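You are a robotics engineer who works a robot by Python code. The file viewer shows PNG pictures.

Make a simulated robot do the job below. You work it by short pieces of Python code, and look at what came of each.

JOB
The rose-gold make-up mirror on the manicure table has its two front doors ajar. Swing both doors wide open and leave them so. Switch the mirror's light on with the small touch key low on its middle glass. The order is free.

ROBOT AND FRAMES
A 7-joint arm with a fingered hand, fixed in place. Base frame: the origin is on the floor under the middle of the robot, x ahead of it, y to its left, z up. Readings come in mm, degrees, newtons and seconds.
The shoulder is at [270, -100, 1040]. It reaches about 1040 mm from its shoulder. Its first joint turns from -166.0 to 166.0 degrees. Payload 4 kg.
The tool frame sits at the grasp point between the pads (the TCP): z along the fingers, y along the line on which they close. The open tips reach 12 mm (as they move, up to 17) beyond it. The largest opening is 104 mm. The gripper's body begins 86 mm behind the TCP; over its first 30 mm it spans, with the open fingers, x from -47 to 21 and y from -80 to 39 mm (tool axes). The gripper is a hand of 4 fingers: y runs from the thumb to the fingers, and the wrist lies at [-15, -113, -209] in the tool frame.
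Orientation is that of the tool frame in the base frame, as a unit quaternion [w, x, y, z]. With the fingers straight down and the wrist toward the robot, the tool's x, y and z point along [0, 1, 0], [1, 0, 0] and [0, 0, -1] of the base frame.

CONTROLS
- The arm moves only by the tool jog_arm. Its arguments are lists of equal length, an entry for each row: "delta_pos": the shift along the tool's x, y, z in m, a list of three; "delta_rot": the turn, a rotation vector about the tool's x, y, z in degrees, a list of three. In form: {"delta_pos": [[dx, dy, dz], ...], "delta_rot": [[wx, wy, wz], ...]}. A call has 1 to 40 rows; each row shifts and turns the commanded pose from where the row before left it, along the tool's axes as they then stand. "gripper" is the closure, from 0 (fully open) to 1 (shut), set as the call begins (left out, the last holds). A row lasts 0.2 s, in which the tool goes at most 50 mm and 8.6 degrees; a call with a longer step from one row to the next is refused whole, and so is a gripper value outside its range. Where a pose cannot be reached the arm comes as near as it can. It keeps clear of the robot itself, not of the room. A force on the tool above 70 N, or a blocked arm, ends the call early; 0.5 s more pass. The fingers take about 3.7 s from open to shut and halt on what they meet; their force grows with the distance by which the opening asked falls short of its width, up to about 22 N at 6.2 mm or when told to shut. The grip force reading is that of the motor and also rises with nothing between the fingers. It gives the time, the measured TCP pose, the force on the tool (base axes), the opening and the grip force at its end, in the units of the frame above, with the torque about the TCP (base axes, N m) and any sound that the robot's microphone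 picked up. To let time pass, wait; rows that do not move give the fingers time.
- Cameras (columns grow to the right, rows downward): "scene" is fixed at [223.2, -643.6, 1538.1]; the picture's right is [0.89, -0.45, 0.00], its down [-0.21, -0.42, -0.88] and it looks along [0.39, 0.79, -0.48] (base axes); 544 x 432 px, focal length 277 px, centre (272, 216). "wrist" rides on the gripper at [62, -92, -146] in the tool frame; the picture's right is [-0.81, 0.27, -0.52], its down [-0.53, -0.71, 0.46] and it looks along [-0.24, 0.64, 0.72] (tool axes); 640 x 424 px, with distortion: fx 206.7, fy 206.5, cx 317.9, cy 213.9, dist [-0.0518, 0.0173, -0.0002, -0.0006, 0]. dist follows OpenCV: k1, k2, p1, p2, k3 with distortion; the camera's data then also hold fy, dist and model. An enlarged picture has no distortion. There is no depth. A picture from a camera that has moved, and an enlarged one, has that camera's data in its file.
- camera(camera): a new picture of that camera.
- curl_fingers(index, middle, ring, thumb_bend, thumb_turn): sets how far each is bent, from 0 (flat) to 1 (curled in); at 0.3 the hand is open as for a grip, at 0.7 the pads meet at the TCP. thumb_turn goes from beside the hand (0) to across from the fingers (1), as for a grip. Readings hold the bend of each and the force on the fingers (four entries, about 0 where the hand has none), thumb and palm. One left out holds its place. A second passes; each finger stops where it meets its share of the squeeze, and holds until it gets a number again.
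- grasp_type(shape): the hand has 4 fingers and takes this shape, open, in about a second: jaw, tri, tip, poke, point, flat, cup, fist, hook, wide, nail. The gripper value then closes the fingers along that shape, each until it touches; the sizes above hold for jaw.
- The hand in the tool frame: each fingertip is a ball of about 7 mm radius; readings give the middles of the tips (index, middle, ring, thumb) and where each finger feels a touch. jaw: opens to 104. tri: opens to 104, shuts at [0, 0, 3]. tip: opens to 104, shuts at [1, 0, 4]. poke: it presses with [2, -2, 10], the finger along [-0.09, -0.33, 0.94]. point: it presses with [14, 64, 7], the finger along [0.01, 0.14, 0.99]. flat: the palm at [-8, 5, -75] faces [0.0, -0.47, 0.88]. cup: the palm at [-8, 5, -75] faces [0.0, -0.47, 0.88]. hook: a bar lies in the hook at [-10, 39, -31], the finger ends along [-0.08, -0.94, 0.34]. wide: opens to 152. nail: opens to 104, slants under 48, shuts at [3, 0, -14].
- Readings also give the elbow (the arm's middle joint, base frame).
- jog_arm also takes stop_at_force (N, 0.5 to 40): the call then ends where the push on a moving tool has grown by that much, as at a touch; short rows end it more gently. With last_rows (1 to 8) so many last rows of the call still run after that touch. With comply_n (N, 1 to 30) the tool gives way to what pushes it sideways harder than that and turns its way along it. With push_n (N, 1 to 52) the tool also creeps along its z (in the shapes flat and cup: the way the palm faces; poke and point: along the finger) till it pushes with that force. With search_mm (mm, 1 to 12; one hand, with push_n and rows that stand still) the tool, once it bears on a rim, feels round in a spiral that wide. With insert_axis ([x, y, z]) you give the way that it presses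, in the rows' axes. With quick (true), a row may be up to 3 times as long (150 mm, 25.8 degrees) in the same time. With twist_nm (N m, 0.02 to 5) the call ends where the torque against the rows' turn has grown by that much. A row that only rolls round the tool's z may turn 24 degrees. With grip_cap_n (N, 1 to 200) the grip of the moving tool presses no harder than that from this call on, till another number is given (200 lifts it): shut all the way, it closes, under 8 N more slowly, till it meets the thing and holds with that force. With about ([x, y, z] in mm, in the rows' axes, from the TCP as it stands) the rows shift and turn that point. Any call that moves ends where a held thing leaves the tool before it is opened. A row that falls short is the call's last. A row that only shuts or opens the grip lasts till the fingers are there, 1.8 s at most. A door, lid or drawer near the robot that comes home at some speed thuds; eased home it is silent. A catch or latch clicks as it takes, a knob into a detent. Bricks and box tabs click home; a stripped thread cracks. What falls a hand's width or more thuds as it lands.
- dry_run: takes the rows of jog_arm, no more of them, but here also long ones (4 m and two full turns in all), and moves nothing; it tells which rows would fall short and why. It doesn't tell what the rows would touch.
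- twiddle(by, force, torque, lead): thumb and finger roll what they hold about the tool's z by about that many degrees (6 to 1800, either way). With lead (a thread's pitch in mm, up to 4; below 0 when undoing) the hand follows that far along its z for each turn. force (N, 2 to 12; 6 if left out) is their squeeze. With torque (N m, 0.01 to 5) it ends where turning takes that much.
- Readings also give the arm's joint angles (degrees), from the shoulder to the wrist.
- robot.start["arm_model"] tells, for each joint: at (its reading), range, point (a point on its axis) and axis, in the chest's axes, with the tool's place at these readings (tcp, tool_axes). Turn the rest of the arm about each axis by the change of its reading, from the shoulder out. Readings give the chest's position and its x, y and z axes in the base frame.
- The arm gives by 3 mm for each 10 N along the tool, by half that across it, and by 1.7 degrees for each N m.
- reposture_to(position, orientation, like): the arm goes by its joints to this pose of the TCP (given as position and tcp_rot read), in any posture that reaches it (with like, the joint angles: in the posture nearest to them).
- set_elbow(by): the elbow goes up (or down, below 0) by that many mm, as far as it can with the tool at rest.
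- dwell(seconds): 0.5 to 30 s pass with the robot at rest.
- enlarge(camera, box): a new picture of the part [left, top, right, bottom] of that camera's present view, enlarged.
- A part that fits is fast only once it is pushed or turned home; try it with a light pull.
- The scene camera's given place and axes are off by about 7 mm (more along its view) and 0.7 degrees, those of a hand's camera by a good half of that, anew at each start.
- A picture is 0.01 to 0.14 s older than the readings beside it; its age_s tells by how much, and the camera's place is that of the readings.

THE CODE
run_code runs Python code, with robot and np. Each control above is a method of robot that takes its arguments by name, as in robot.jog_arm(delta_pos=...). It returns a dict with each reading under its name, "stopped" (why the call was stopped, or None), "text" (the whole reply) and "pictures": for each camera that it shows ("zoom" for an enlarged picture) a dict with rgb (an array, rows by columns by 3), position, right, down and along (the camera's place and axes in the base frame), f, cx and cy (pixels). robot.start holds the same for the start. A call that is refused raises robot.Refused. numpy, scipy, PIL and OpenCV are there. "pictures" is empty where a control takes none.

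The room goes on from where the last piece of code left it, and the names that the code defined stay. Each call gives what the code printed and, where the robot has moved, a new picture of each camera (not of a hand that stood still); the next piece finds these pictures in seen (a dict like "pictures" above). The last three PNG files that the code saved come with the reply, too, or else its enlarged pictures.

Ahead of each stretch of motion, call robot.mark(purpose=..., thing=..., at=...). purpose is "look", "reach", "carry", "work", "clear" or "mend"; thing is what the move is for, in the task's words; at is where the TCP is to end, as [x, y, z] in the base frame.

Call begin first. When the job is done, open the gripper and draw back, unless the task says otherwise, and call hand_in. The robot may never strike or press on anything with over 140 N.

Request:
begin()

```text
The code runs in /workdir/runs/start0.
clock: 0.0
position: [456.9, 275.4, 1211.6]
tcp_rot: [-0.002, 0.707, 0.707, 0.0]
contact_force: [-0.2, 0.1, 0.6]
torque: [0.01, 0.02, 0.01]
finger_gap: 103.7
finger_force: 0.0
shape: jaw
bend: [0.3, 0.3, 0.3, 0.3, 0.97]
finger forces: [0.0, 0.0, 0.0, 0.0, 0.0, 0.0]
fingertips: [[6.0, 59.0, 3.5], [-11.2, 59.3, 3.8], [-27.7, 59.2, -0.2], [0.5, -59.7, 1.4]]
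joint angles: [-69.5, -6.5, 8.5, 109.0, -37.1, 72.6, 88.0]
elbow: [260.7, -104.5, 1467.4]
chest position: [271.1, -0.1, 1038.8]
chest axes: [[1.0, -0.0002, -0.0013], [0.0002, 1.0, 0.0003], [0.0013, -0.0003, 1.0]]
at 0 s; pictures: scene, wrist
```

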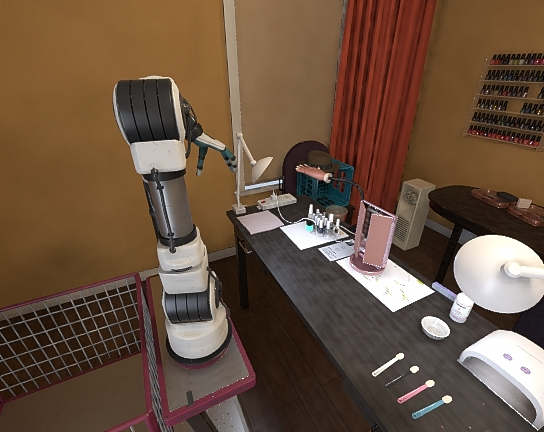

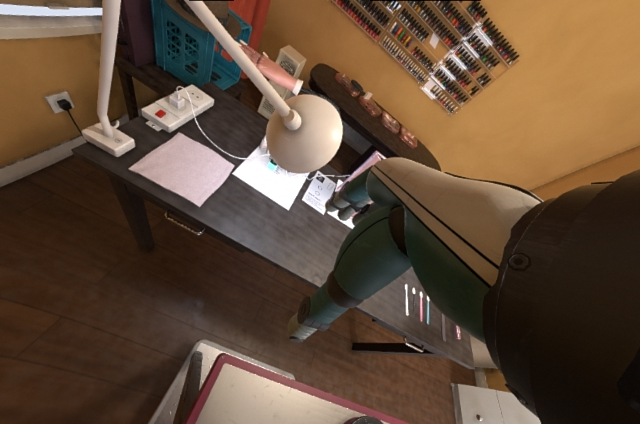

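```python
from PIL import Image
import json
print(robot.start.keys())
print(robot.start['arm_model'])
for k,v in robot.start['pictures'].items():
    print(k,{a:b for a,b in v.items() if a!='rgb'})
r=robot.enlarge(camera='scene',box=[330,190,420,290])
z=r['pictures']['zoom'];print({a:b for a,b in z.items() if a!='rgb'}, z['rgb'].shape)
Z1=z
r=robot.enlarge(camera='scene',box=[220,120,544,432])
r=robot.enlarge(camera='wrist',box=[280,120,420,240])
```

```text
dict_keys(['stopped', 'text', 'clock', 'position', 'tcp_rot', 'contact_force', 'torque', 'finger_gap', 'finger_force', 'shape', 'bend', 'finger forces', 'fingertips', 'joint angles', 'elbow', 'chest position', 'chest axes', 'pictures', 'arm_model'])
{'at': [-69.55, -6.46, 8.48, 109.03, -37.08, 72.6, 88.0], 'range': [[-164.0, 164.0], [-84.0, 118.0], [-147.0, 147.0], [2.0, 147.0], [-164.0, 164.0], [-115.0, 115.0], [-172.0, 172.0]], 'point': [[-1.2, -99.8, -142.9], [-1.4, -99.7, 1.1], [-6.5, -113.1, 127.5], [-10.4, -105.4, 426.8], [15.7, 18.1, 439.6], [68.6, 261.9, 383.7], [110.9, 261.8, 327.8]], 'axis': [[0.0013, -0.0003, -1.0], [-0.9369, 0.3495, -0.0013], [-0.0406, -0.1052, 0.9936], [-0.9779, 0.2083, -0.0179], [0.2071, 0.9536, -0.2187], [-0.7973, 0.035, -0.6026], [0.603, -0.0003, -0.7978]], 'slides': [False, False, False, False, False, False, False], 'tcp': [182.4, 276.8, 174.6], 'tool_axes': [[0.0002, 1.0, -0.0002], [1.0, -0.0002, 0.0014], [0.0014, -0.0002, -1.0]]}
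scene {'position': array([ 223.2, -643.6, 1538.1]), 'right': array([ 0.8937, -0.4487,  0.    ]), 'down': array([-0.2132, -0.4246, -0.8799]), 'along': array([ 0.3948,  0.7864, -0.4751]), 'f': 277.2, 'cx': 272.0, 'cy': 216.0, 'age_s': 0.04}
wrist {'position': array([ 364.9,  338.8, 1358.1]), 'right': array([ 0.2752, -0.8103,  0.5175]), 'down': array([-0.7139, -0.5328, -0.4545]), 'along': array([ 0.6439, -0.2443, -0.725 ]), 'f': 206.7, 'cx': 317.9, 'cy': 213.9, 'fy': 206.5, 'dist': array([-0.0518,  0.0173, -0.0002, -0.0006,  0.    ]), 'model': 'radial', 'age_s': 0.024}
{'position': array([ 223.2, -643.6, 1538.1]), 'right': array([ 0.8937, -0.4487,  0.    ]), 'down': array([-0.2132, -0.4246, -0.8799]), 'along': array([ 0.3948,  0.7864, -0.4751]), 'f': 1197.6, 'cx': -173.0, 'cy': 112.3, 'age_s': 0.04} (432, 544, 3)
at 0 s; pictures: 002_zoom.png, 003_zoom.png, 004_zoom.png
```

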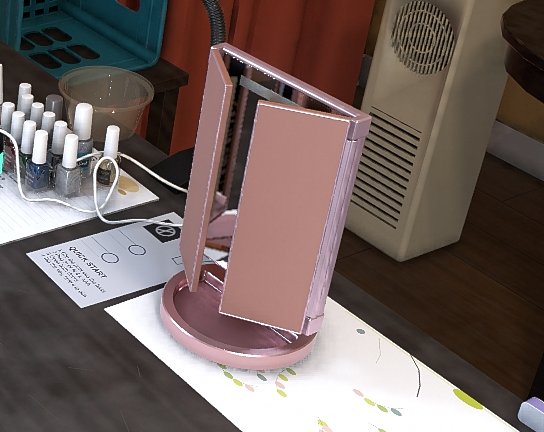

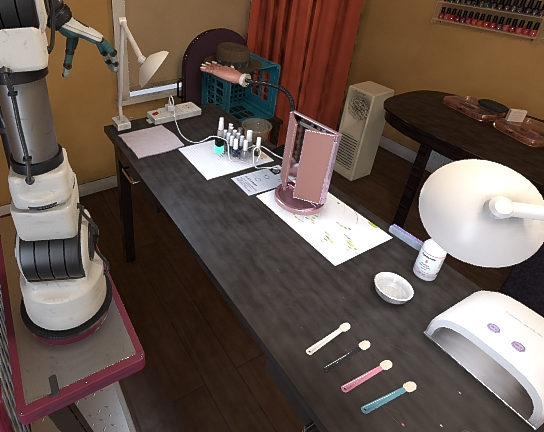

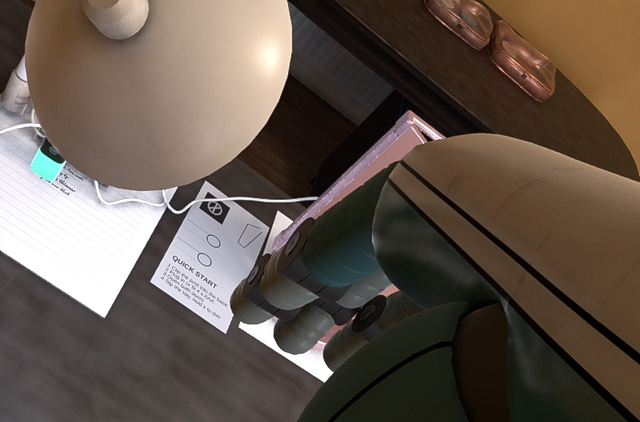

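```python
r=robot.enlarge(camera='wrist',box=[300,165,345,220]);W1=r['pictures']['zoom']
r=robot.enlarge(camera='scene',box=[345,195,405,280]);Z2=r['pictures']['zoom']
r=robot.enlarge(camera='wrist',box=[120,80,400,260]);W2=r['pictures']['zoom']
for z in (W1,Z2,W2): print({a:b for a,b in z.items() if a!='rgb'}, z['rgb'].shape)
```

```text
{'position': array([ 364.9,  338.8, 1358.1]), 'right': array([ 0.2752, -0.8103,  0.5175]), 'down': array([-0.7139, -0.5328, -0.4545]), 'along': array([ 0.6439, -0.2443, -0.725 ]), 'f': 1580.1, 'cx': 284.5, 'cy': 375.3, 'age_s': 0.024} (422, 640, 3)
{'position': array([ 223.2, -643.6, 1538.1]), 'right': array([ 0.8937, -0.4487,  0.    ]), 'down': array([-0.2132, -0.4246, -0.8799]), 'along': array([ 0.3948,  0.7864, -0.4751]), 'f': 1408.9, 'cx': -251.5, 'cy': 106.7, 'age_s': 0.04} (432, 544, 3)
{'position': array([ 364.9,  338.8, 1358.1]), 'right': array([ 0.2752, -0.8103,  0.5175]), 'down': array([-0.7139, -0.5328, -0.4545]), 'along': array([ 0.6439, -0.2443, -0.725 ]), 'f': 456.6, 'cx': 453.6, 'cy': 312.0, 'age_s': 0.024} (422, 640, 3)
at 0 s; pictures: 005_zoom.png, 006_zoom.png, 007_zoom.png
```

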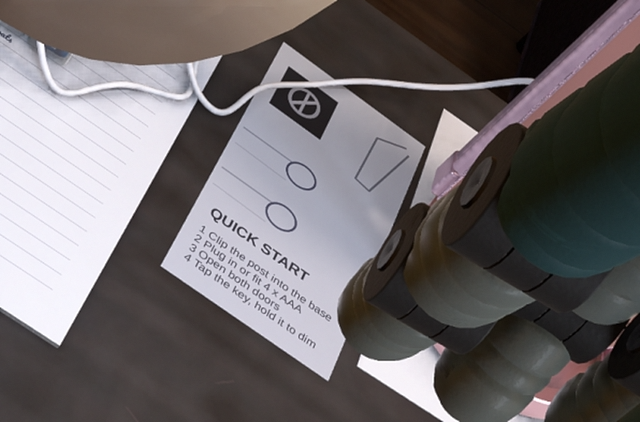

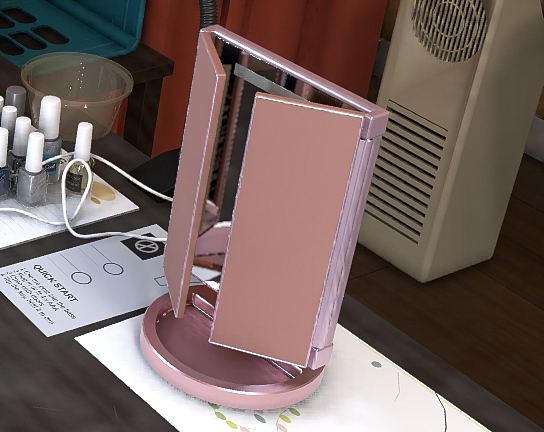

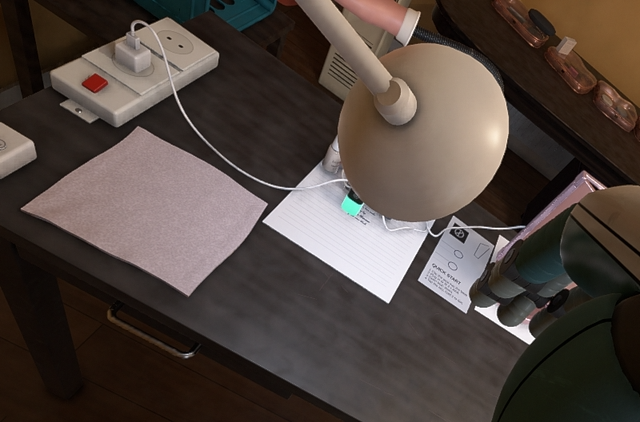

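```python
import cv2
def ray(c,u,v):
    if 'dist' in c:
        K=np.array([[c['f'],0,c['cx']],[0,c['fy'],c['cy']],[0,0,1]])
        x,y=cv2.undistortPointsIter(np.array([[[u,v]]],float),K,np.array(c['dist']),None,None,(3,100,1e-9))[0,0]
    else:
        x=(u-c['cx'])/c['f'];y=(v-c['cy'])/c['f']
    d=np.array(c['along'])+x*np.array(c['right'])+y*np.array(c['down'])
    return np.array(c['position'],float),d/np.linalg.norm(d)
def proj(c,P):
    P=np.array(P,float)-c['position']
    x=P@c['right'];y=P@c['down'];z=P@c['along']
    x=x/z;y=y/z
    if 'dist' in c:
        k1,k2,p1,p2,k3=c['dist'];r2=x*x+y*y;s=1+k1*r2+k2*r2*r2
        x,y=x*s+2*p1*x*y+p2*(r2+2*x*x),y*s+p1*(r2+2*y*y)+2*p2*x*y
    return np.stack([c['cx']+c['f']*x,c['cy']+c.get('fy',c['f'])*y],-1)
def tri(*rs):
    A=np.zeros((3,3));b=np.zeros(3)
    for o,d in rs:
        M=np.eye(3)-np.outer(d,d);A+=M;b+=M@o
    p=np.linalg.solve(A,b)
    return p.round(1),[round(float(np.linalg.norm(np.cross(p-o,d))),1) for o,d in rs]
def onz(c,u,v,z):
    o,d=ray(c,u,v);return (o+d*(z-o[2])/d[2]).round(1)
for a,b in [((26,253),(162,267)),((80,308),(329,381)),((178,212),(285,42)),((104,309),(358,366))]:
    print(tri(ray(Z1,*a),ray(W1,*b)))
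print('topleft',tri(ray(Z2,211,26),ray(W2,585,171)))
S0=robot.start['pictures']['scene'];W0=robot.start['pictures']['wrist']
print('lamp',tri(ray(S0,261,168),ray(W0,304,133)))
print('hand',tri(ray(S0,329,179),ray(W0,297,87)))
```

```text
(array([900. , 223.8, 777.9]), [3.2, 3.2])
(array([895.2, 119.4, 778.3]), [1.3, 1.3])
(array([1107.6,  215.8,  774.6]), [3.5, 3.5])
(array([915.8, 106.9, 778.3]), [1.5, 1.5])
topleft (array([1028.2,  118.6, 1050.9]), [0.8, 0.8])
lamp (array([ 667.5,  346. , 1170.1]), [4.8, 4.8])
hand (array([1115.4,  460.5, 1010.8]), [1.5, 1.5])
at 0 s; pictures: none, as the robot has not moved
```

```python
from PIL import ImageDraw
def crop(c,box,s,name,pts=None,grid=20):
    im=Image.fromarray(c['rgb']).crop(box).resize(((box[2]-box[0])*s,(box[3]-box[1])*s),Image.BICUBIC)
    d=ImageDraw.Draw(im)
    if grid:
        for x in range((box[0]//grid+1)*grid,box[2],grid):
            d.line([((x-box[0])*s,0),((x-box[0])*s,8)],fill=(0,255,0));d.text(((x-box[0])*s+2,8),str(x),fill=(0,255,0))
        for y in range((box[1]//grid+1)*grid,box[3],grid):
            d.line([(0,(y-box[1])*s),(8,(y-box[1])*s)],fill=(0,255,0));d.text((10,(y-box[1])*s-4),str(y),fill=(0,255,0))
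        for x in range((box[0]//grid+1)*grid,box[2],grid):
            for y in range((box[1]//grid+1)*grid,box[3],grid):
                X,Y=(x-box[0])*s,(y-box[1])*s
                d.ellipse([X-1,Y-1,X+1,Y+1],fill=(0,255,0))
    if pts is not None:
        for u,v in pts:
            X,Y=(u-box[0])*s,(v-box[1])*s
            d.ellipse([X-3,Y-3,X+3,Y+3],outline=(0,255,255))
    im.save(name)
crop(Z2,(180,10,400,170),5,'a.png')
crop(Z2,(130,250,350,420),5,'b.png')
```

```text
at 0 s; pictures: a.png, b.png
```

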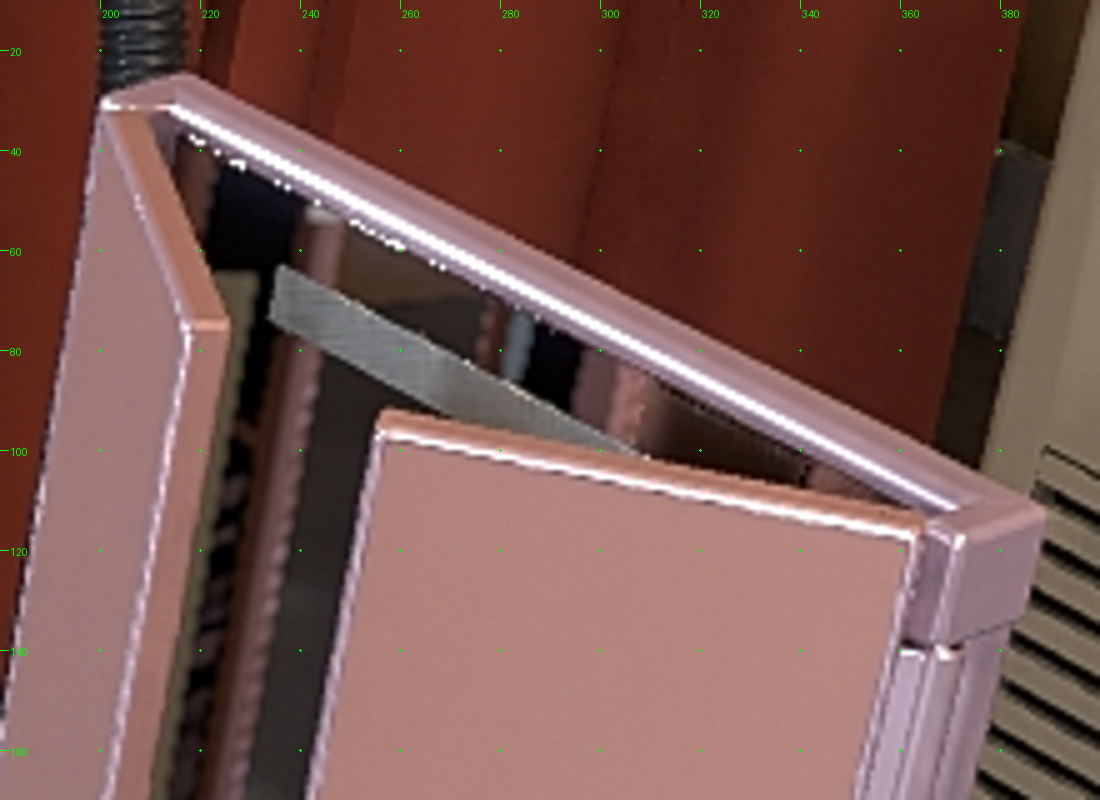

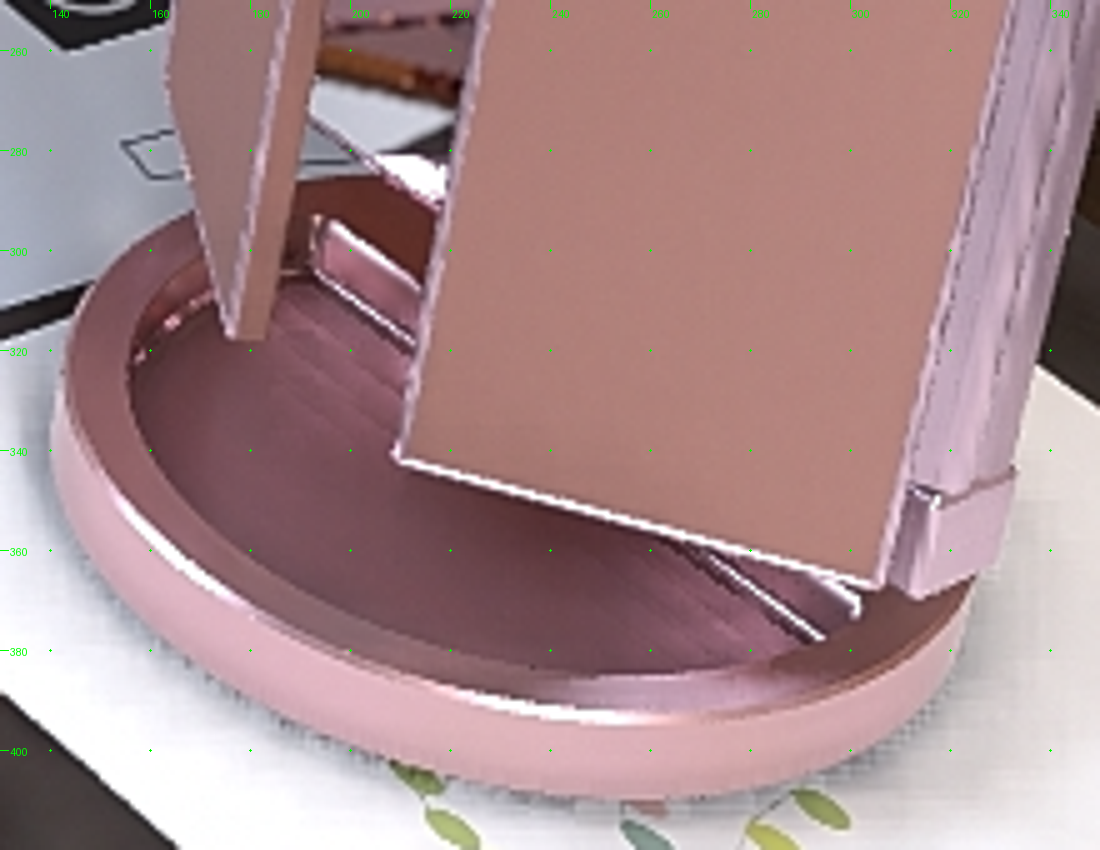

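```python
from scipy.optimize import least_squares
from scipy.spatial.transform import Rotation as Rot
r=robot.enlarge(camera='wrist',box=[325,140,395,205]);W3=r['pictures']['zoom']
def frame(yaw,tilt):
    # columns: n (front normal toward the robot), l (left), u (up along hinges)
    R=Rot.from_euler('ZY',[yaw,tilt],degrees=True).as_matrix()
    return -R[:,0],R[:,1],R[:,2]
def model(p):
    O=p[:3];n,l,u=frame(p[3],p[4]);W,H,w,aL,aR,dep=p[5:11]
    hL=O+l*W/2;hR=O-l*W/2
    dL=-l*np.cos(np.radians(aL))+n*np.sin(np.radians(aL));dR=l*np.cos(np.radians(aR))+n*np.sin(np.radians(aR))
    return np.array([hL,hL+w*dL,hL+w*dL-H*u,hL-H*u,hR,hR+w*dR,hR+w*dR-H*u,hR-H*u,hL-dep*n+3*l,hR-dep*n-3*l])
obs=np.array([(201,32),(217.5,76),(175.5,318),(163,268),(363.5,117.5),(256,96),(209,342),(306,367.5),(217,24.5),(389,112)])
def res(p):
    P=model(p)
    return np.r_[(proj(Z2,P)-obs).ravel(),(proj(W2,P[8])-[585,170])*1.0]
s=least_squares(res,[1020,30,1050,0,5,180,230,88,30,30,20])
print(s.x.round(1),res(s.x).round(1));print(model(s.x).round(0))
crop(W3,(0,0,640,422),2,'a.png',pts=proj(W3,model(s.x)),grid=40)
for uv in [(140,340),(255,410),(322,380),(180,388)]: print(onz(Z2,*uv,778))
```

```text
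[ 1.0157e+03  3.3200e+01  1.0492e+03  2.2000e+00 -5.0000e-01  1.6140e+02
  2.2950e+02  7.5400e+01  3.5200e+01  3.4600e+01  2.2000e+01] [-0.5  0.8 -0.2 -0.6  0.2  0.2 -0.4 -1.5  0.6 -0.5 -0.4 -0.5  0.3  0.4
  0.1  0.8  0.8  1.2 -0.5 -0.5 -0.2  0.4]
[[1013.  114. 1049.]
 [ 972.   51. 1049.]
 [ 973.   51.  819.]
 [1014.  114.  820.]
 [1019.  -47. 1049.]
 [ 974.   13. 1049.]
 [ 976.   13.  819.]
 [1021.  -47.  820.]
 [1034.  118. 1049.]
 [1041.  -50. 1049.]]
[967.4  80.5 778. ]
[989.8 -33.2 778. ]
[1067.4  -29.9  778. ]
[954.3  15.4 778. ]
at 0 s; pictures: a.png
```

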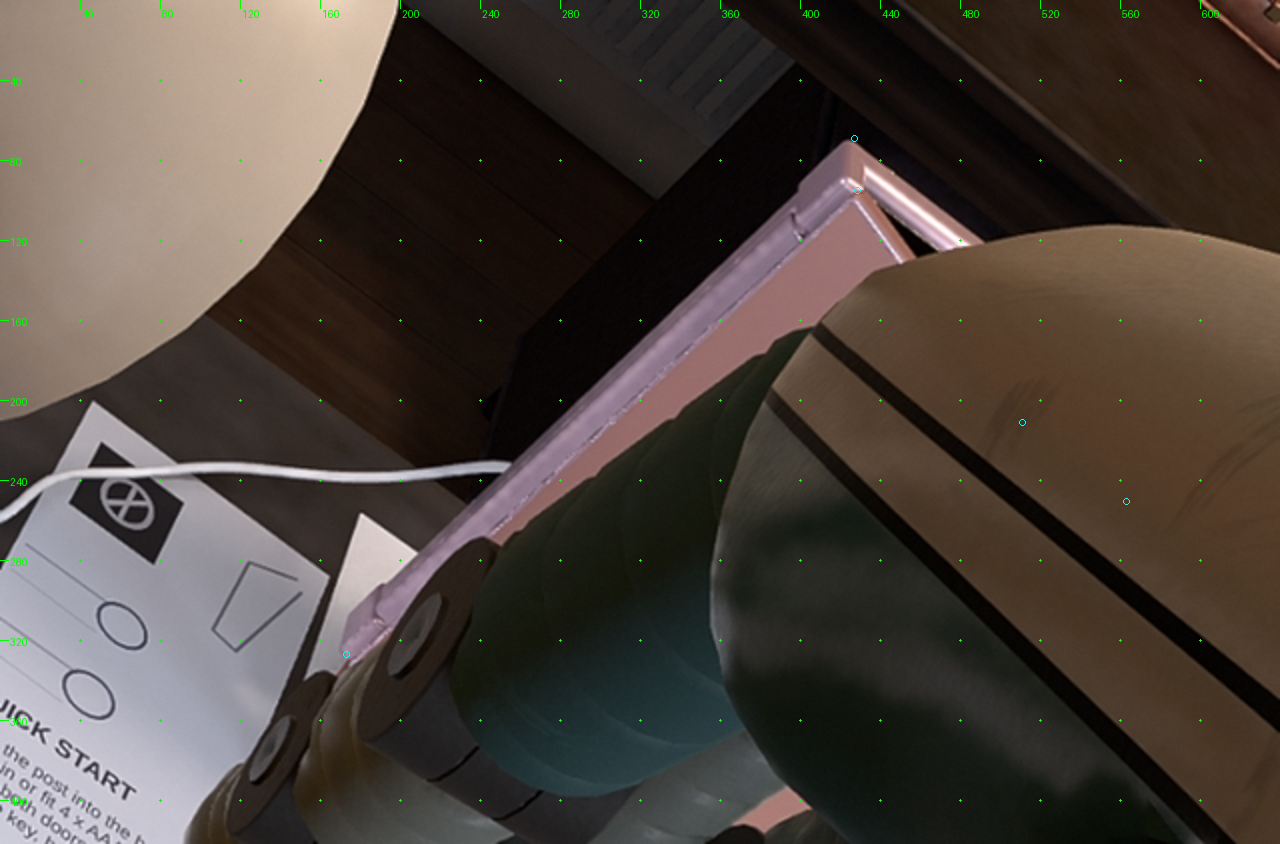

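```python
M0=s.x.copy()
robot.mark(purpose='reach',thing='gap between the mirror doors',at=[800,12,860])
r=robot.curl_fingers(index=0.0,middle=1.0,ring=1.0)
print(r['text'])
last=r
```

```text
clock: 2.0
position: [454.6, 275.2, 1213.0]
tcp_rot: [-0.002, 0.707, 0.707, 0.0]
contact_force: [-0.7, 0.6, 0.0]
mean force: [-0.11, 0.07, -0.16]
torque: [0.01, 0.0, 0.02]
finger_gap: 115.0
finger_force: 0.1
shape: fingers
bend: [0.21, 0.81, 0.79, 0.3, 0.97]
finger forces: [0.0, 0.0, 0.0, 0.0, 0.0, 0.0]
fingertips: [[9.6, 69.6, -1.4], [-9.7, -8.1, -18.6], [-24.7, -11.7, -16.9], [-0.7, -59.4, 2.0]]
joint angles: [-69.6, -6.5, 8.5, 108.9, -37.0, 72.7, 88.0]
elbow: [258.7, -106.2, 1464.7]
chest position: [271.1, -0.1, 1038.8]
chest axes: [[1.0, 0.0, -0.0013], [0.0, 1.0, 0.0003], [0.0013, -0.0003, 1.0]]
at 2 s; pictures: scene, wrist
```

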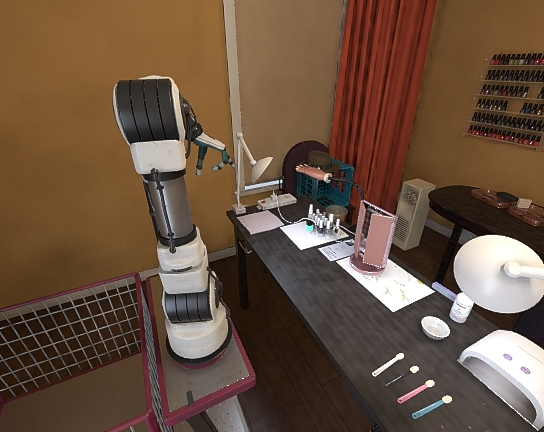

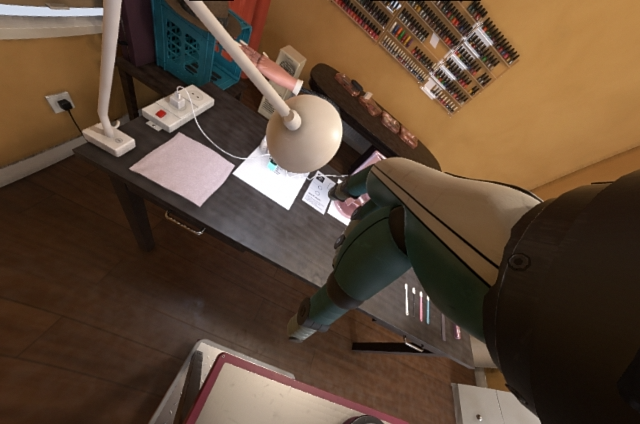

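```python
r=robot.camera(camera='wrist');print(r['text'],r.keys())
def Rq(q): return Rot.from_quat([q[1],q[2],q[3],q[0]])
R0=Rot.from_matrix(np.array([[0,1,0],[1,0,0],[0,0,-1]]).T)
cmdP=np.array([455.7,275.3,1212.3]);cmdR=R0
def rows(poses,P=None,R=None):
    P=cmdP.copy() if P is None else P;R=cmdR if R is None else R
    dp=[];dr=[]
    for p,q in poses:
        dp.append((R.inv().apply(np.array(p)-P)/1000).tolist());dr.append((R.inv()*q).as_rotvec(degrees=True).tolist())
        P=np.array(p,float);R=q
    return dict(delta_pos=dp,delta_rot=dr)
print(robot.dry_run(**rows([((560,130,1090),R0),((790,12,870),R0),((890,12,850),R0),((860,160,850),R0),((860,-130,850),R0),((910,12,830),R0)]))['text'])
r=robot.enlarge(camera='scene',box=[175,115,265,190])
```

```text
taken dict_keys(['stopped', 'text', 'taken', 'pictures'])
every row is in reach
fingertips at the last pose, as now bent (base frame): [[979.0, 22.0, 833.0], [901.0, 4.0, 850.0], [897.0, -12.0, 848.0], [849.0, 13.0, 829.0]]
at 2 s; pictures: scene, wrist, 013_zoom.png
```

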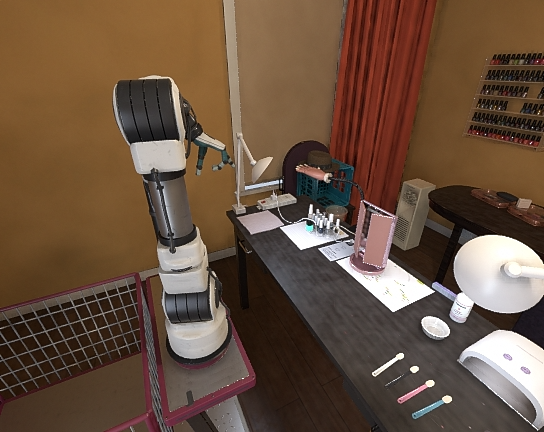

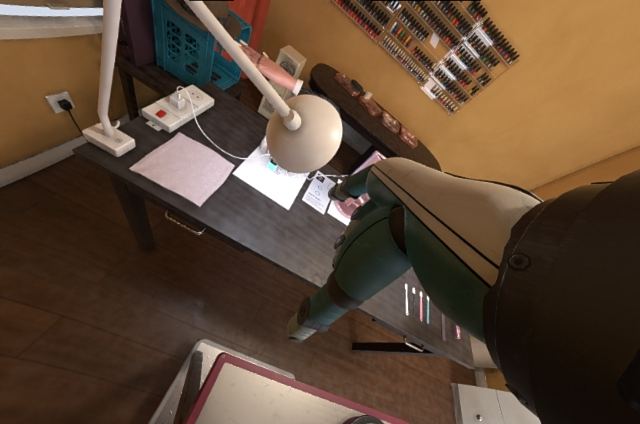

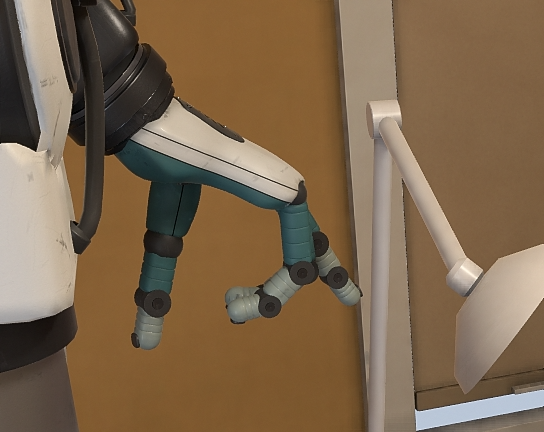

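```python
def ease(n,a=0.25):
    t=(np.arange(n)+0.5)/n;v=np.minimum(1,np.minimum(t,1-t)/a);return np.cumsum(v)/v.sum()
def resample(pts,n,a=0.25):
    pts=np.array(pts,float);L=np.r_[0,np.cumsum(np.linalg.norm(np.diff(pts,axis=0),axis=1))]
    return np.stack([np.interp(ease(n,a)*L[-1],L,pts[:,i]) for i in range(3)],1)
def bez(*P):
    P=np.array(P,float);t=np.linspace(0,1,100)[:,None,None];Q=np.repeat(P[None],100,0)
    while Q.shape[1]>1: Q=Q[:,:-1]*(1-t)+Q[:,1:]*t
    return Q[:,0]
def go(poses,**kw):
    global cmdP,cmdR,last
    r=robot.jog_arm(**rows(poses),**kw);last=r
    if r['stopped']:
        cmdP=np.array(r['position'],float);cmdR=Rq(r['tcp_rot'])
    else:
        cmdP=np.array(poses[-1][0],float);cmdR=poses[-1][1]
    print(r['text']);print('cmd',cmdP.round(1),'tip',tipw(r))
    return r
def tipw(r): return (np.array(r['position'])+Rq(r['tcp_rot']).apply(r['fingertips'][0])).round(1)
path=resample(bez(cmdP,(560,60,1060),(800,12,870)),16)
print(np.linalg.norm(np.diff(path,axis=0),axis=1).max())
robot.mark(purpose='reach',thing='gap between the mirror doors',at=[800,12,870])
r=go([(p,R0) for p in path])
```

```text
47.17695455883648
clock: 6.1
position: [799.1, 12.3, 871.4]
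tcp_rot: [-0.002, 0.707, 0.707, 0.0]
contact_force: [1.3, 0.2, -0.2]
torque: [0.0, -0.01, 0.01]
finger_gap: 145.8
finger_force: 0.1
shape: fingers
bend: [0.0, 1.0, 1.0, 0.3, 0.97]
finger forces: [0.0, 0.0, 0.0, 0.0, 0.0, 0.0]
fingertips: [[11.8, 97.8, -27.1], [-10.4, -7.1, -56.8], [-25.3, -8.7, -62.8], [-0.7, -59.4, 2.0]]
joint angles: [-8.6, 26.4, 5.6, 127.5, -134.9, 14.4, 145.3]
elbow: [490.1, -63.4, 1403.1]
joints allow a turn about the tool's z of: [210.0, -350.0]
chest position: [271.5, -0.4, 1038.6]
chest axes: [[1.0, -0.0001, -0.0018], [0.0001, 1.0, 0.0005], [0.0018, -0.0005, 1.0]]
cmd [800.  12. 870.] tip [897.   24.  898.3]
at 6 s; pictures: scene, wrist
```

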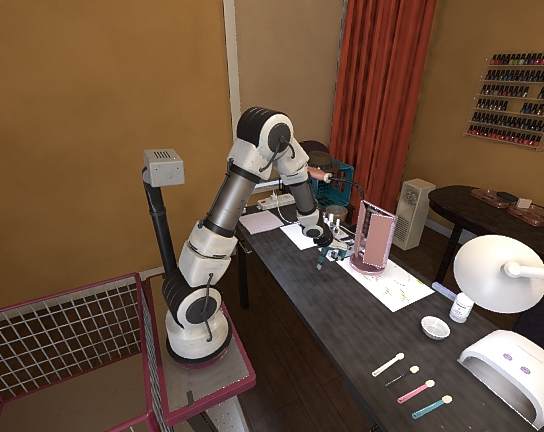

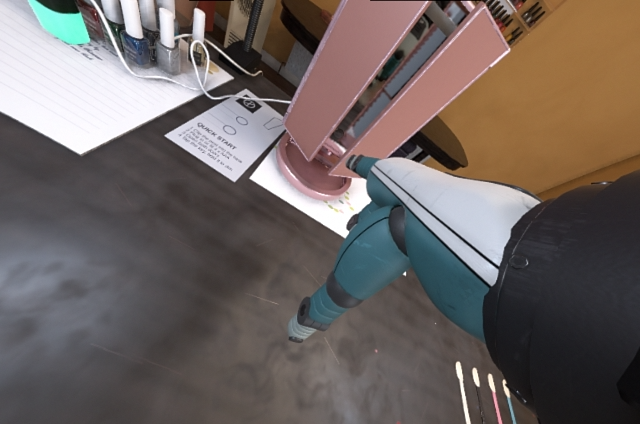

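```python
Wa=seen['wrist']
r=robot.enlarge(camera='wrist',box=[265,95,405,205]);W4=r['pictures']['zoom']
r=robot.enlarge(camera='wrist',box=[280,0,530,170]);W5=r['pictures']['zoom']
r=robot.enlarge(camera='scene',box=[300,195,405,280]);Z3=r['pictures']['zoom']
T=tipw(last)
tips=np.array(last['position'])+Rq(last['tcp_rot']).apply(last['fingertips'])
crop(W4,(0,0,640,422),2,'a.png',pts=proj(W4,np.vstack([model(M0),tips])),grid=40)
crop(W5,(0,0,640,422),2,'b.png',pts=proj(W5,np.vstack([model(M0),tips])),grid=40)
crop(Z3,(0,0,544,432),2,'c.png',pts=proj(Z3,np.vstack([model(M0),tips])),grid=40)
for z in (W4,W5): print({a:b for a,b in z.items() if a!='rgb'}, z['rgb'].shape)
```

```text
{'position': array([ 708.4,   76.1, 1018.8]), 'right': array([ 0.2742, -0.8112,  0.5164]), 'down': array([-0.7146, -0.5312, -0.4551]), 'along': array([ 0.6435, -0.2443, -0.7254]), 'f': 773.5, 'cx': 253.7, 'cy': 455.7, 'age_s': 0.038} (422, 640, 3)
{'position': array([ 708.4,   76.1, 1018.8]), 'right': array([ 0.2742, -0.8112,  0.5164]), 'down': array([-0.7146, -0.5312, -0.4551]), 'along': array([ 0.6435, -0.2443, -0.7254]), 'f': 489.8, 'cx': 104.3, 'cy': 526.9, 'age_s': 0.038} (422, 640, 3)
at 6 s; pictures: a.png, b.png, c.png
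```

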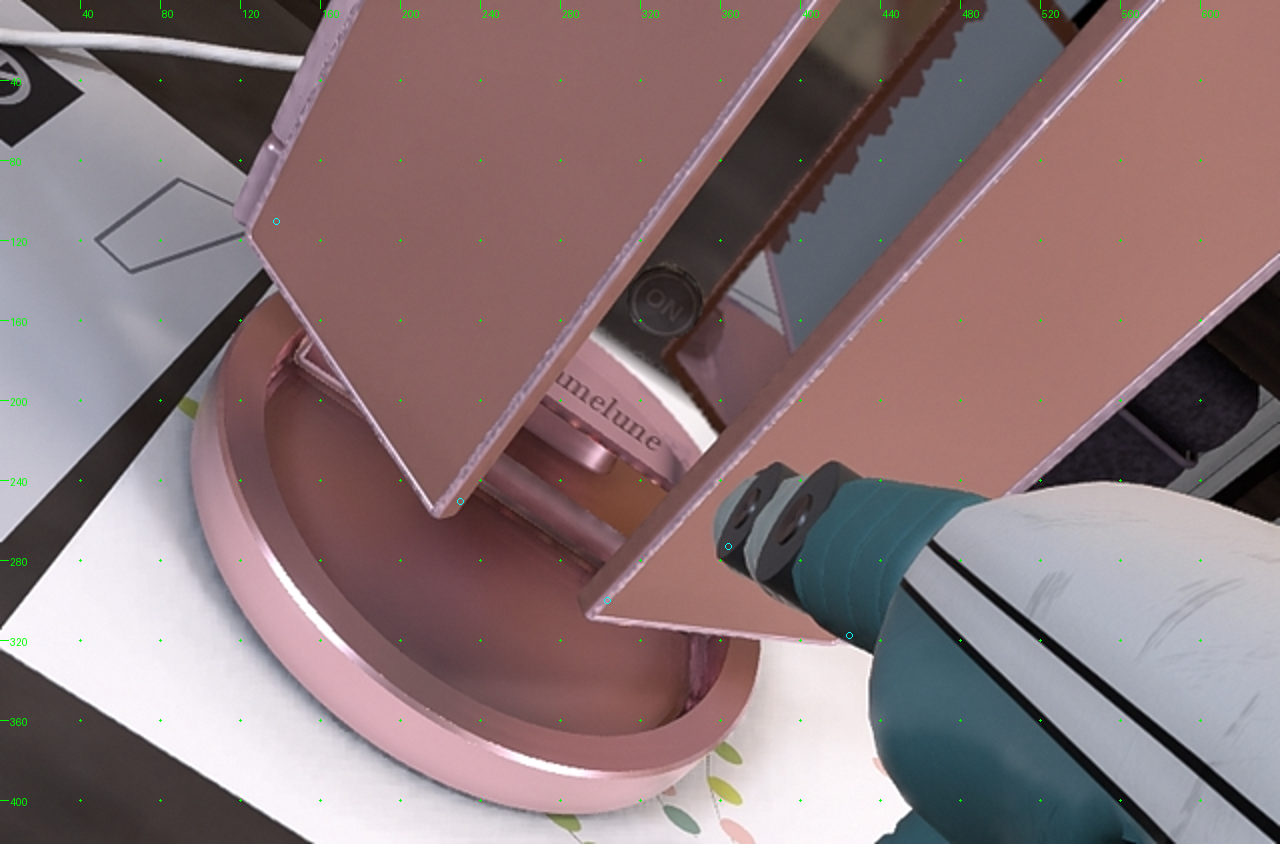

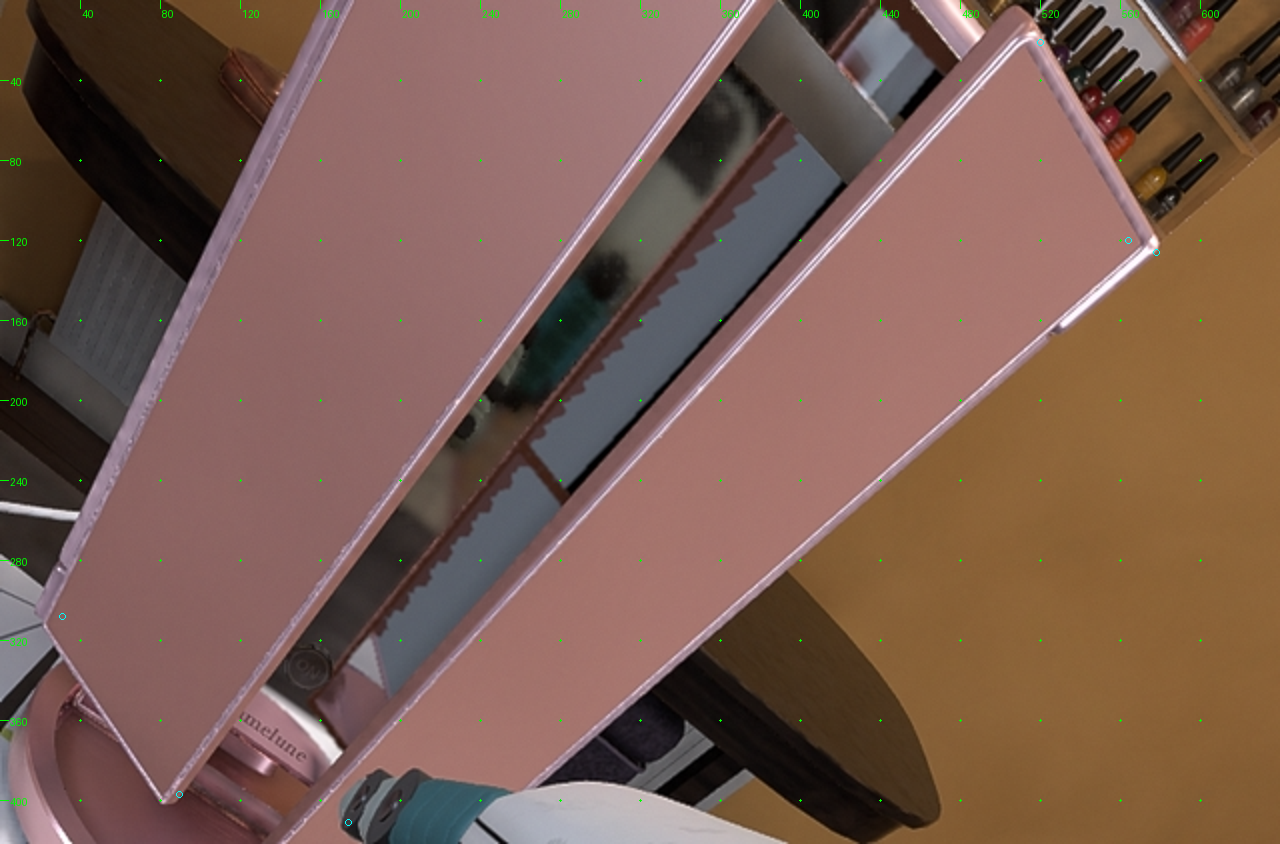

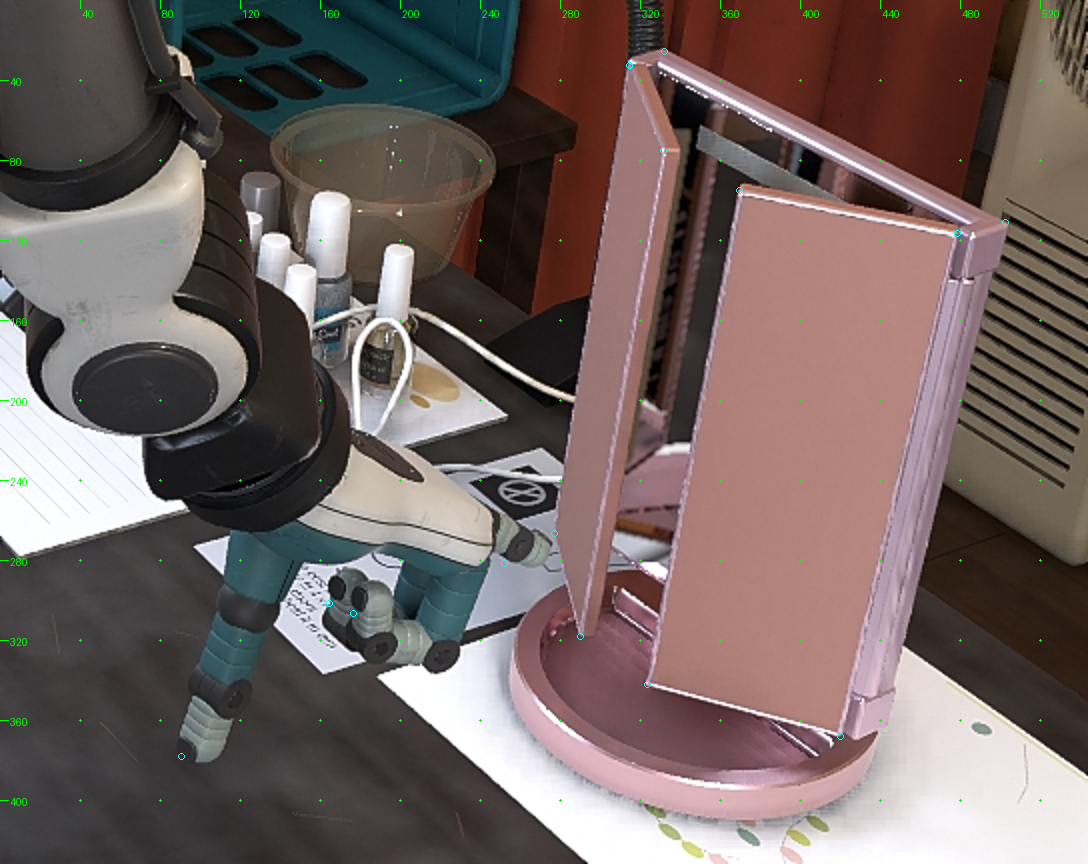

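```python
r=robot.enlarge(camera='wrist',box=[155,80,295,195]);W6=r['pictures']['zoom']
r=robot.enlarge(camera='wrist',box=[270,290,340,355]);W7=r['pictures']['zoom']
r=robot.enlarge(camera='scene',box=[310,238,365,276]);Z4=r['pictures']['zoom']
crop(W6,(0,0,640,422),2,'a.png',grid=40)
crop(W7,(0,0,640,422),2,'b.png',pts=proj(W7,tips),grid=40)
crop(Z4,(0,0,544,432),2,'c.png',pts=proj(Z4,tips),grid=40)
for z in (W6,W7,Z4): print({a:b for a,b in z.items() if a!='rgb'}, z['rgb'].shape)
```

```text
{'position': array([ 708.4,   76.1, 1018.8]), 'right': array([ 0.2742, -0.8112,  0.5164]), 'down': array([-0.7146, -0.5312, -0.4551]), 'along': array([ 0.6435, -0.2443, -0.7254]), 'f': 728.4, 'cx': 657.4, 'cy': 489.1, 'age_s': 0.038} (422, 640, 3)
{'position': array([ 708.4,   76.1, 1018.8]), 'right': array([ 0.2742, -0.8112,  0.5164]), 'down': array([-0.7146, -0.5312, -0.4551]), 'along': array([ 0.6435, -0.2443, -0.7254]), 'f': 1286.0, 'cx': 401.7, 'cy': -477.5, 'age_s': 0.038} (422, 640, 3)
{'position': array([ 223.2, -643.6, 1538.1]), 'right': array([ 0.8937, -0.4487,  0.    ]), 'down': array([-0.2132, -0.4246, -0.8799]), 'along': array([ 0.3948,  0.7864, -0.4751]), 'f': 2742.0, 'cx': -375.9, 'cy': -189.5, 'age_s': 0.088} (432, 544, 3)
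at 6 s; pictures: a.png, b.png, c.png
```

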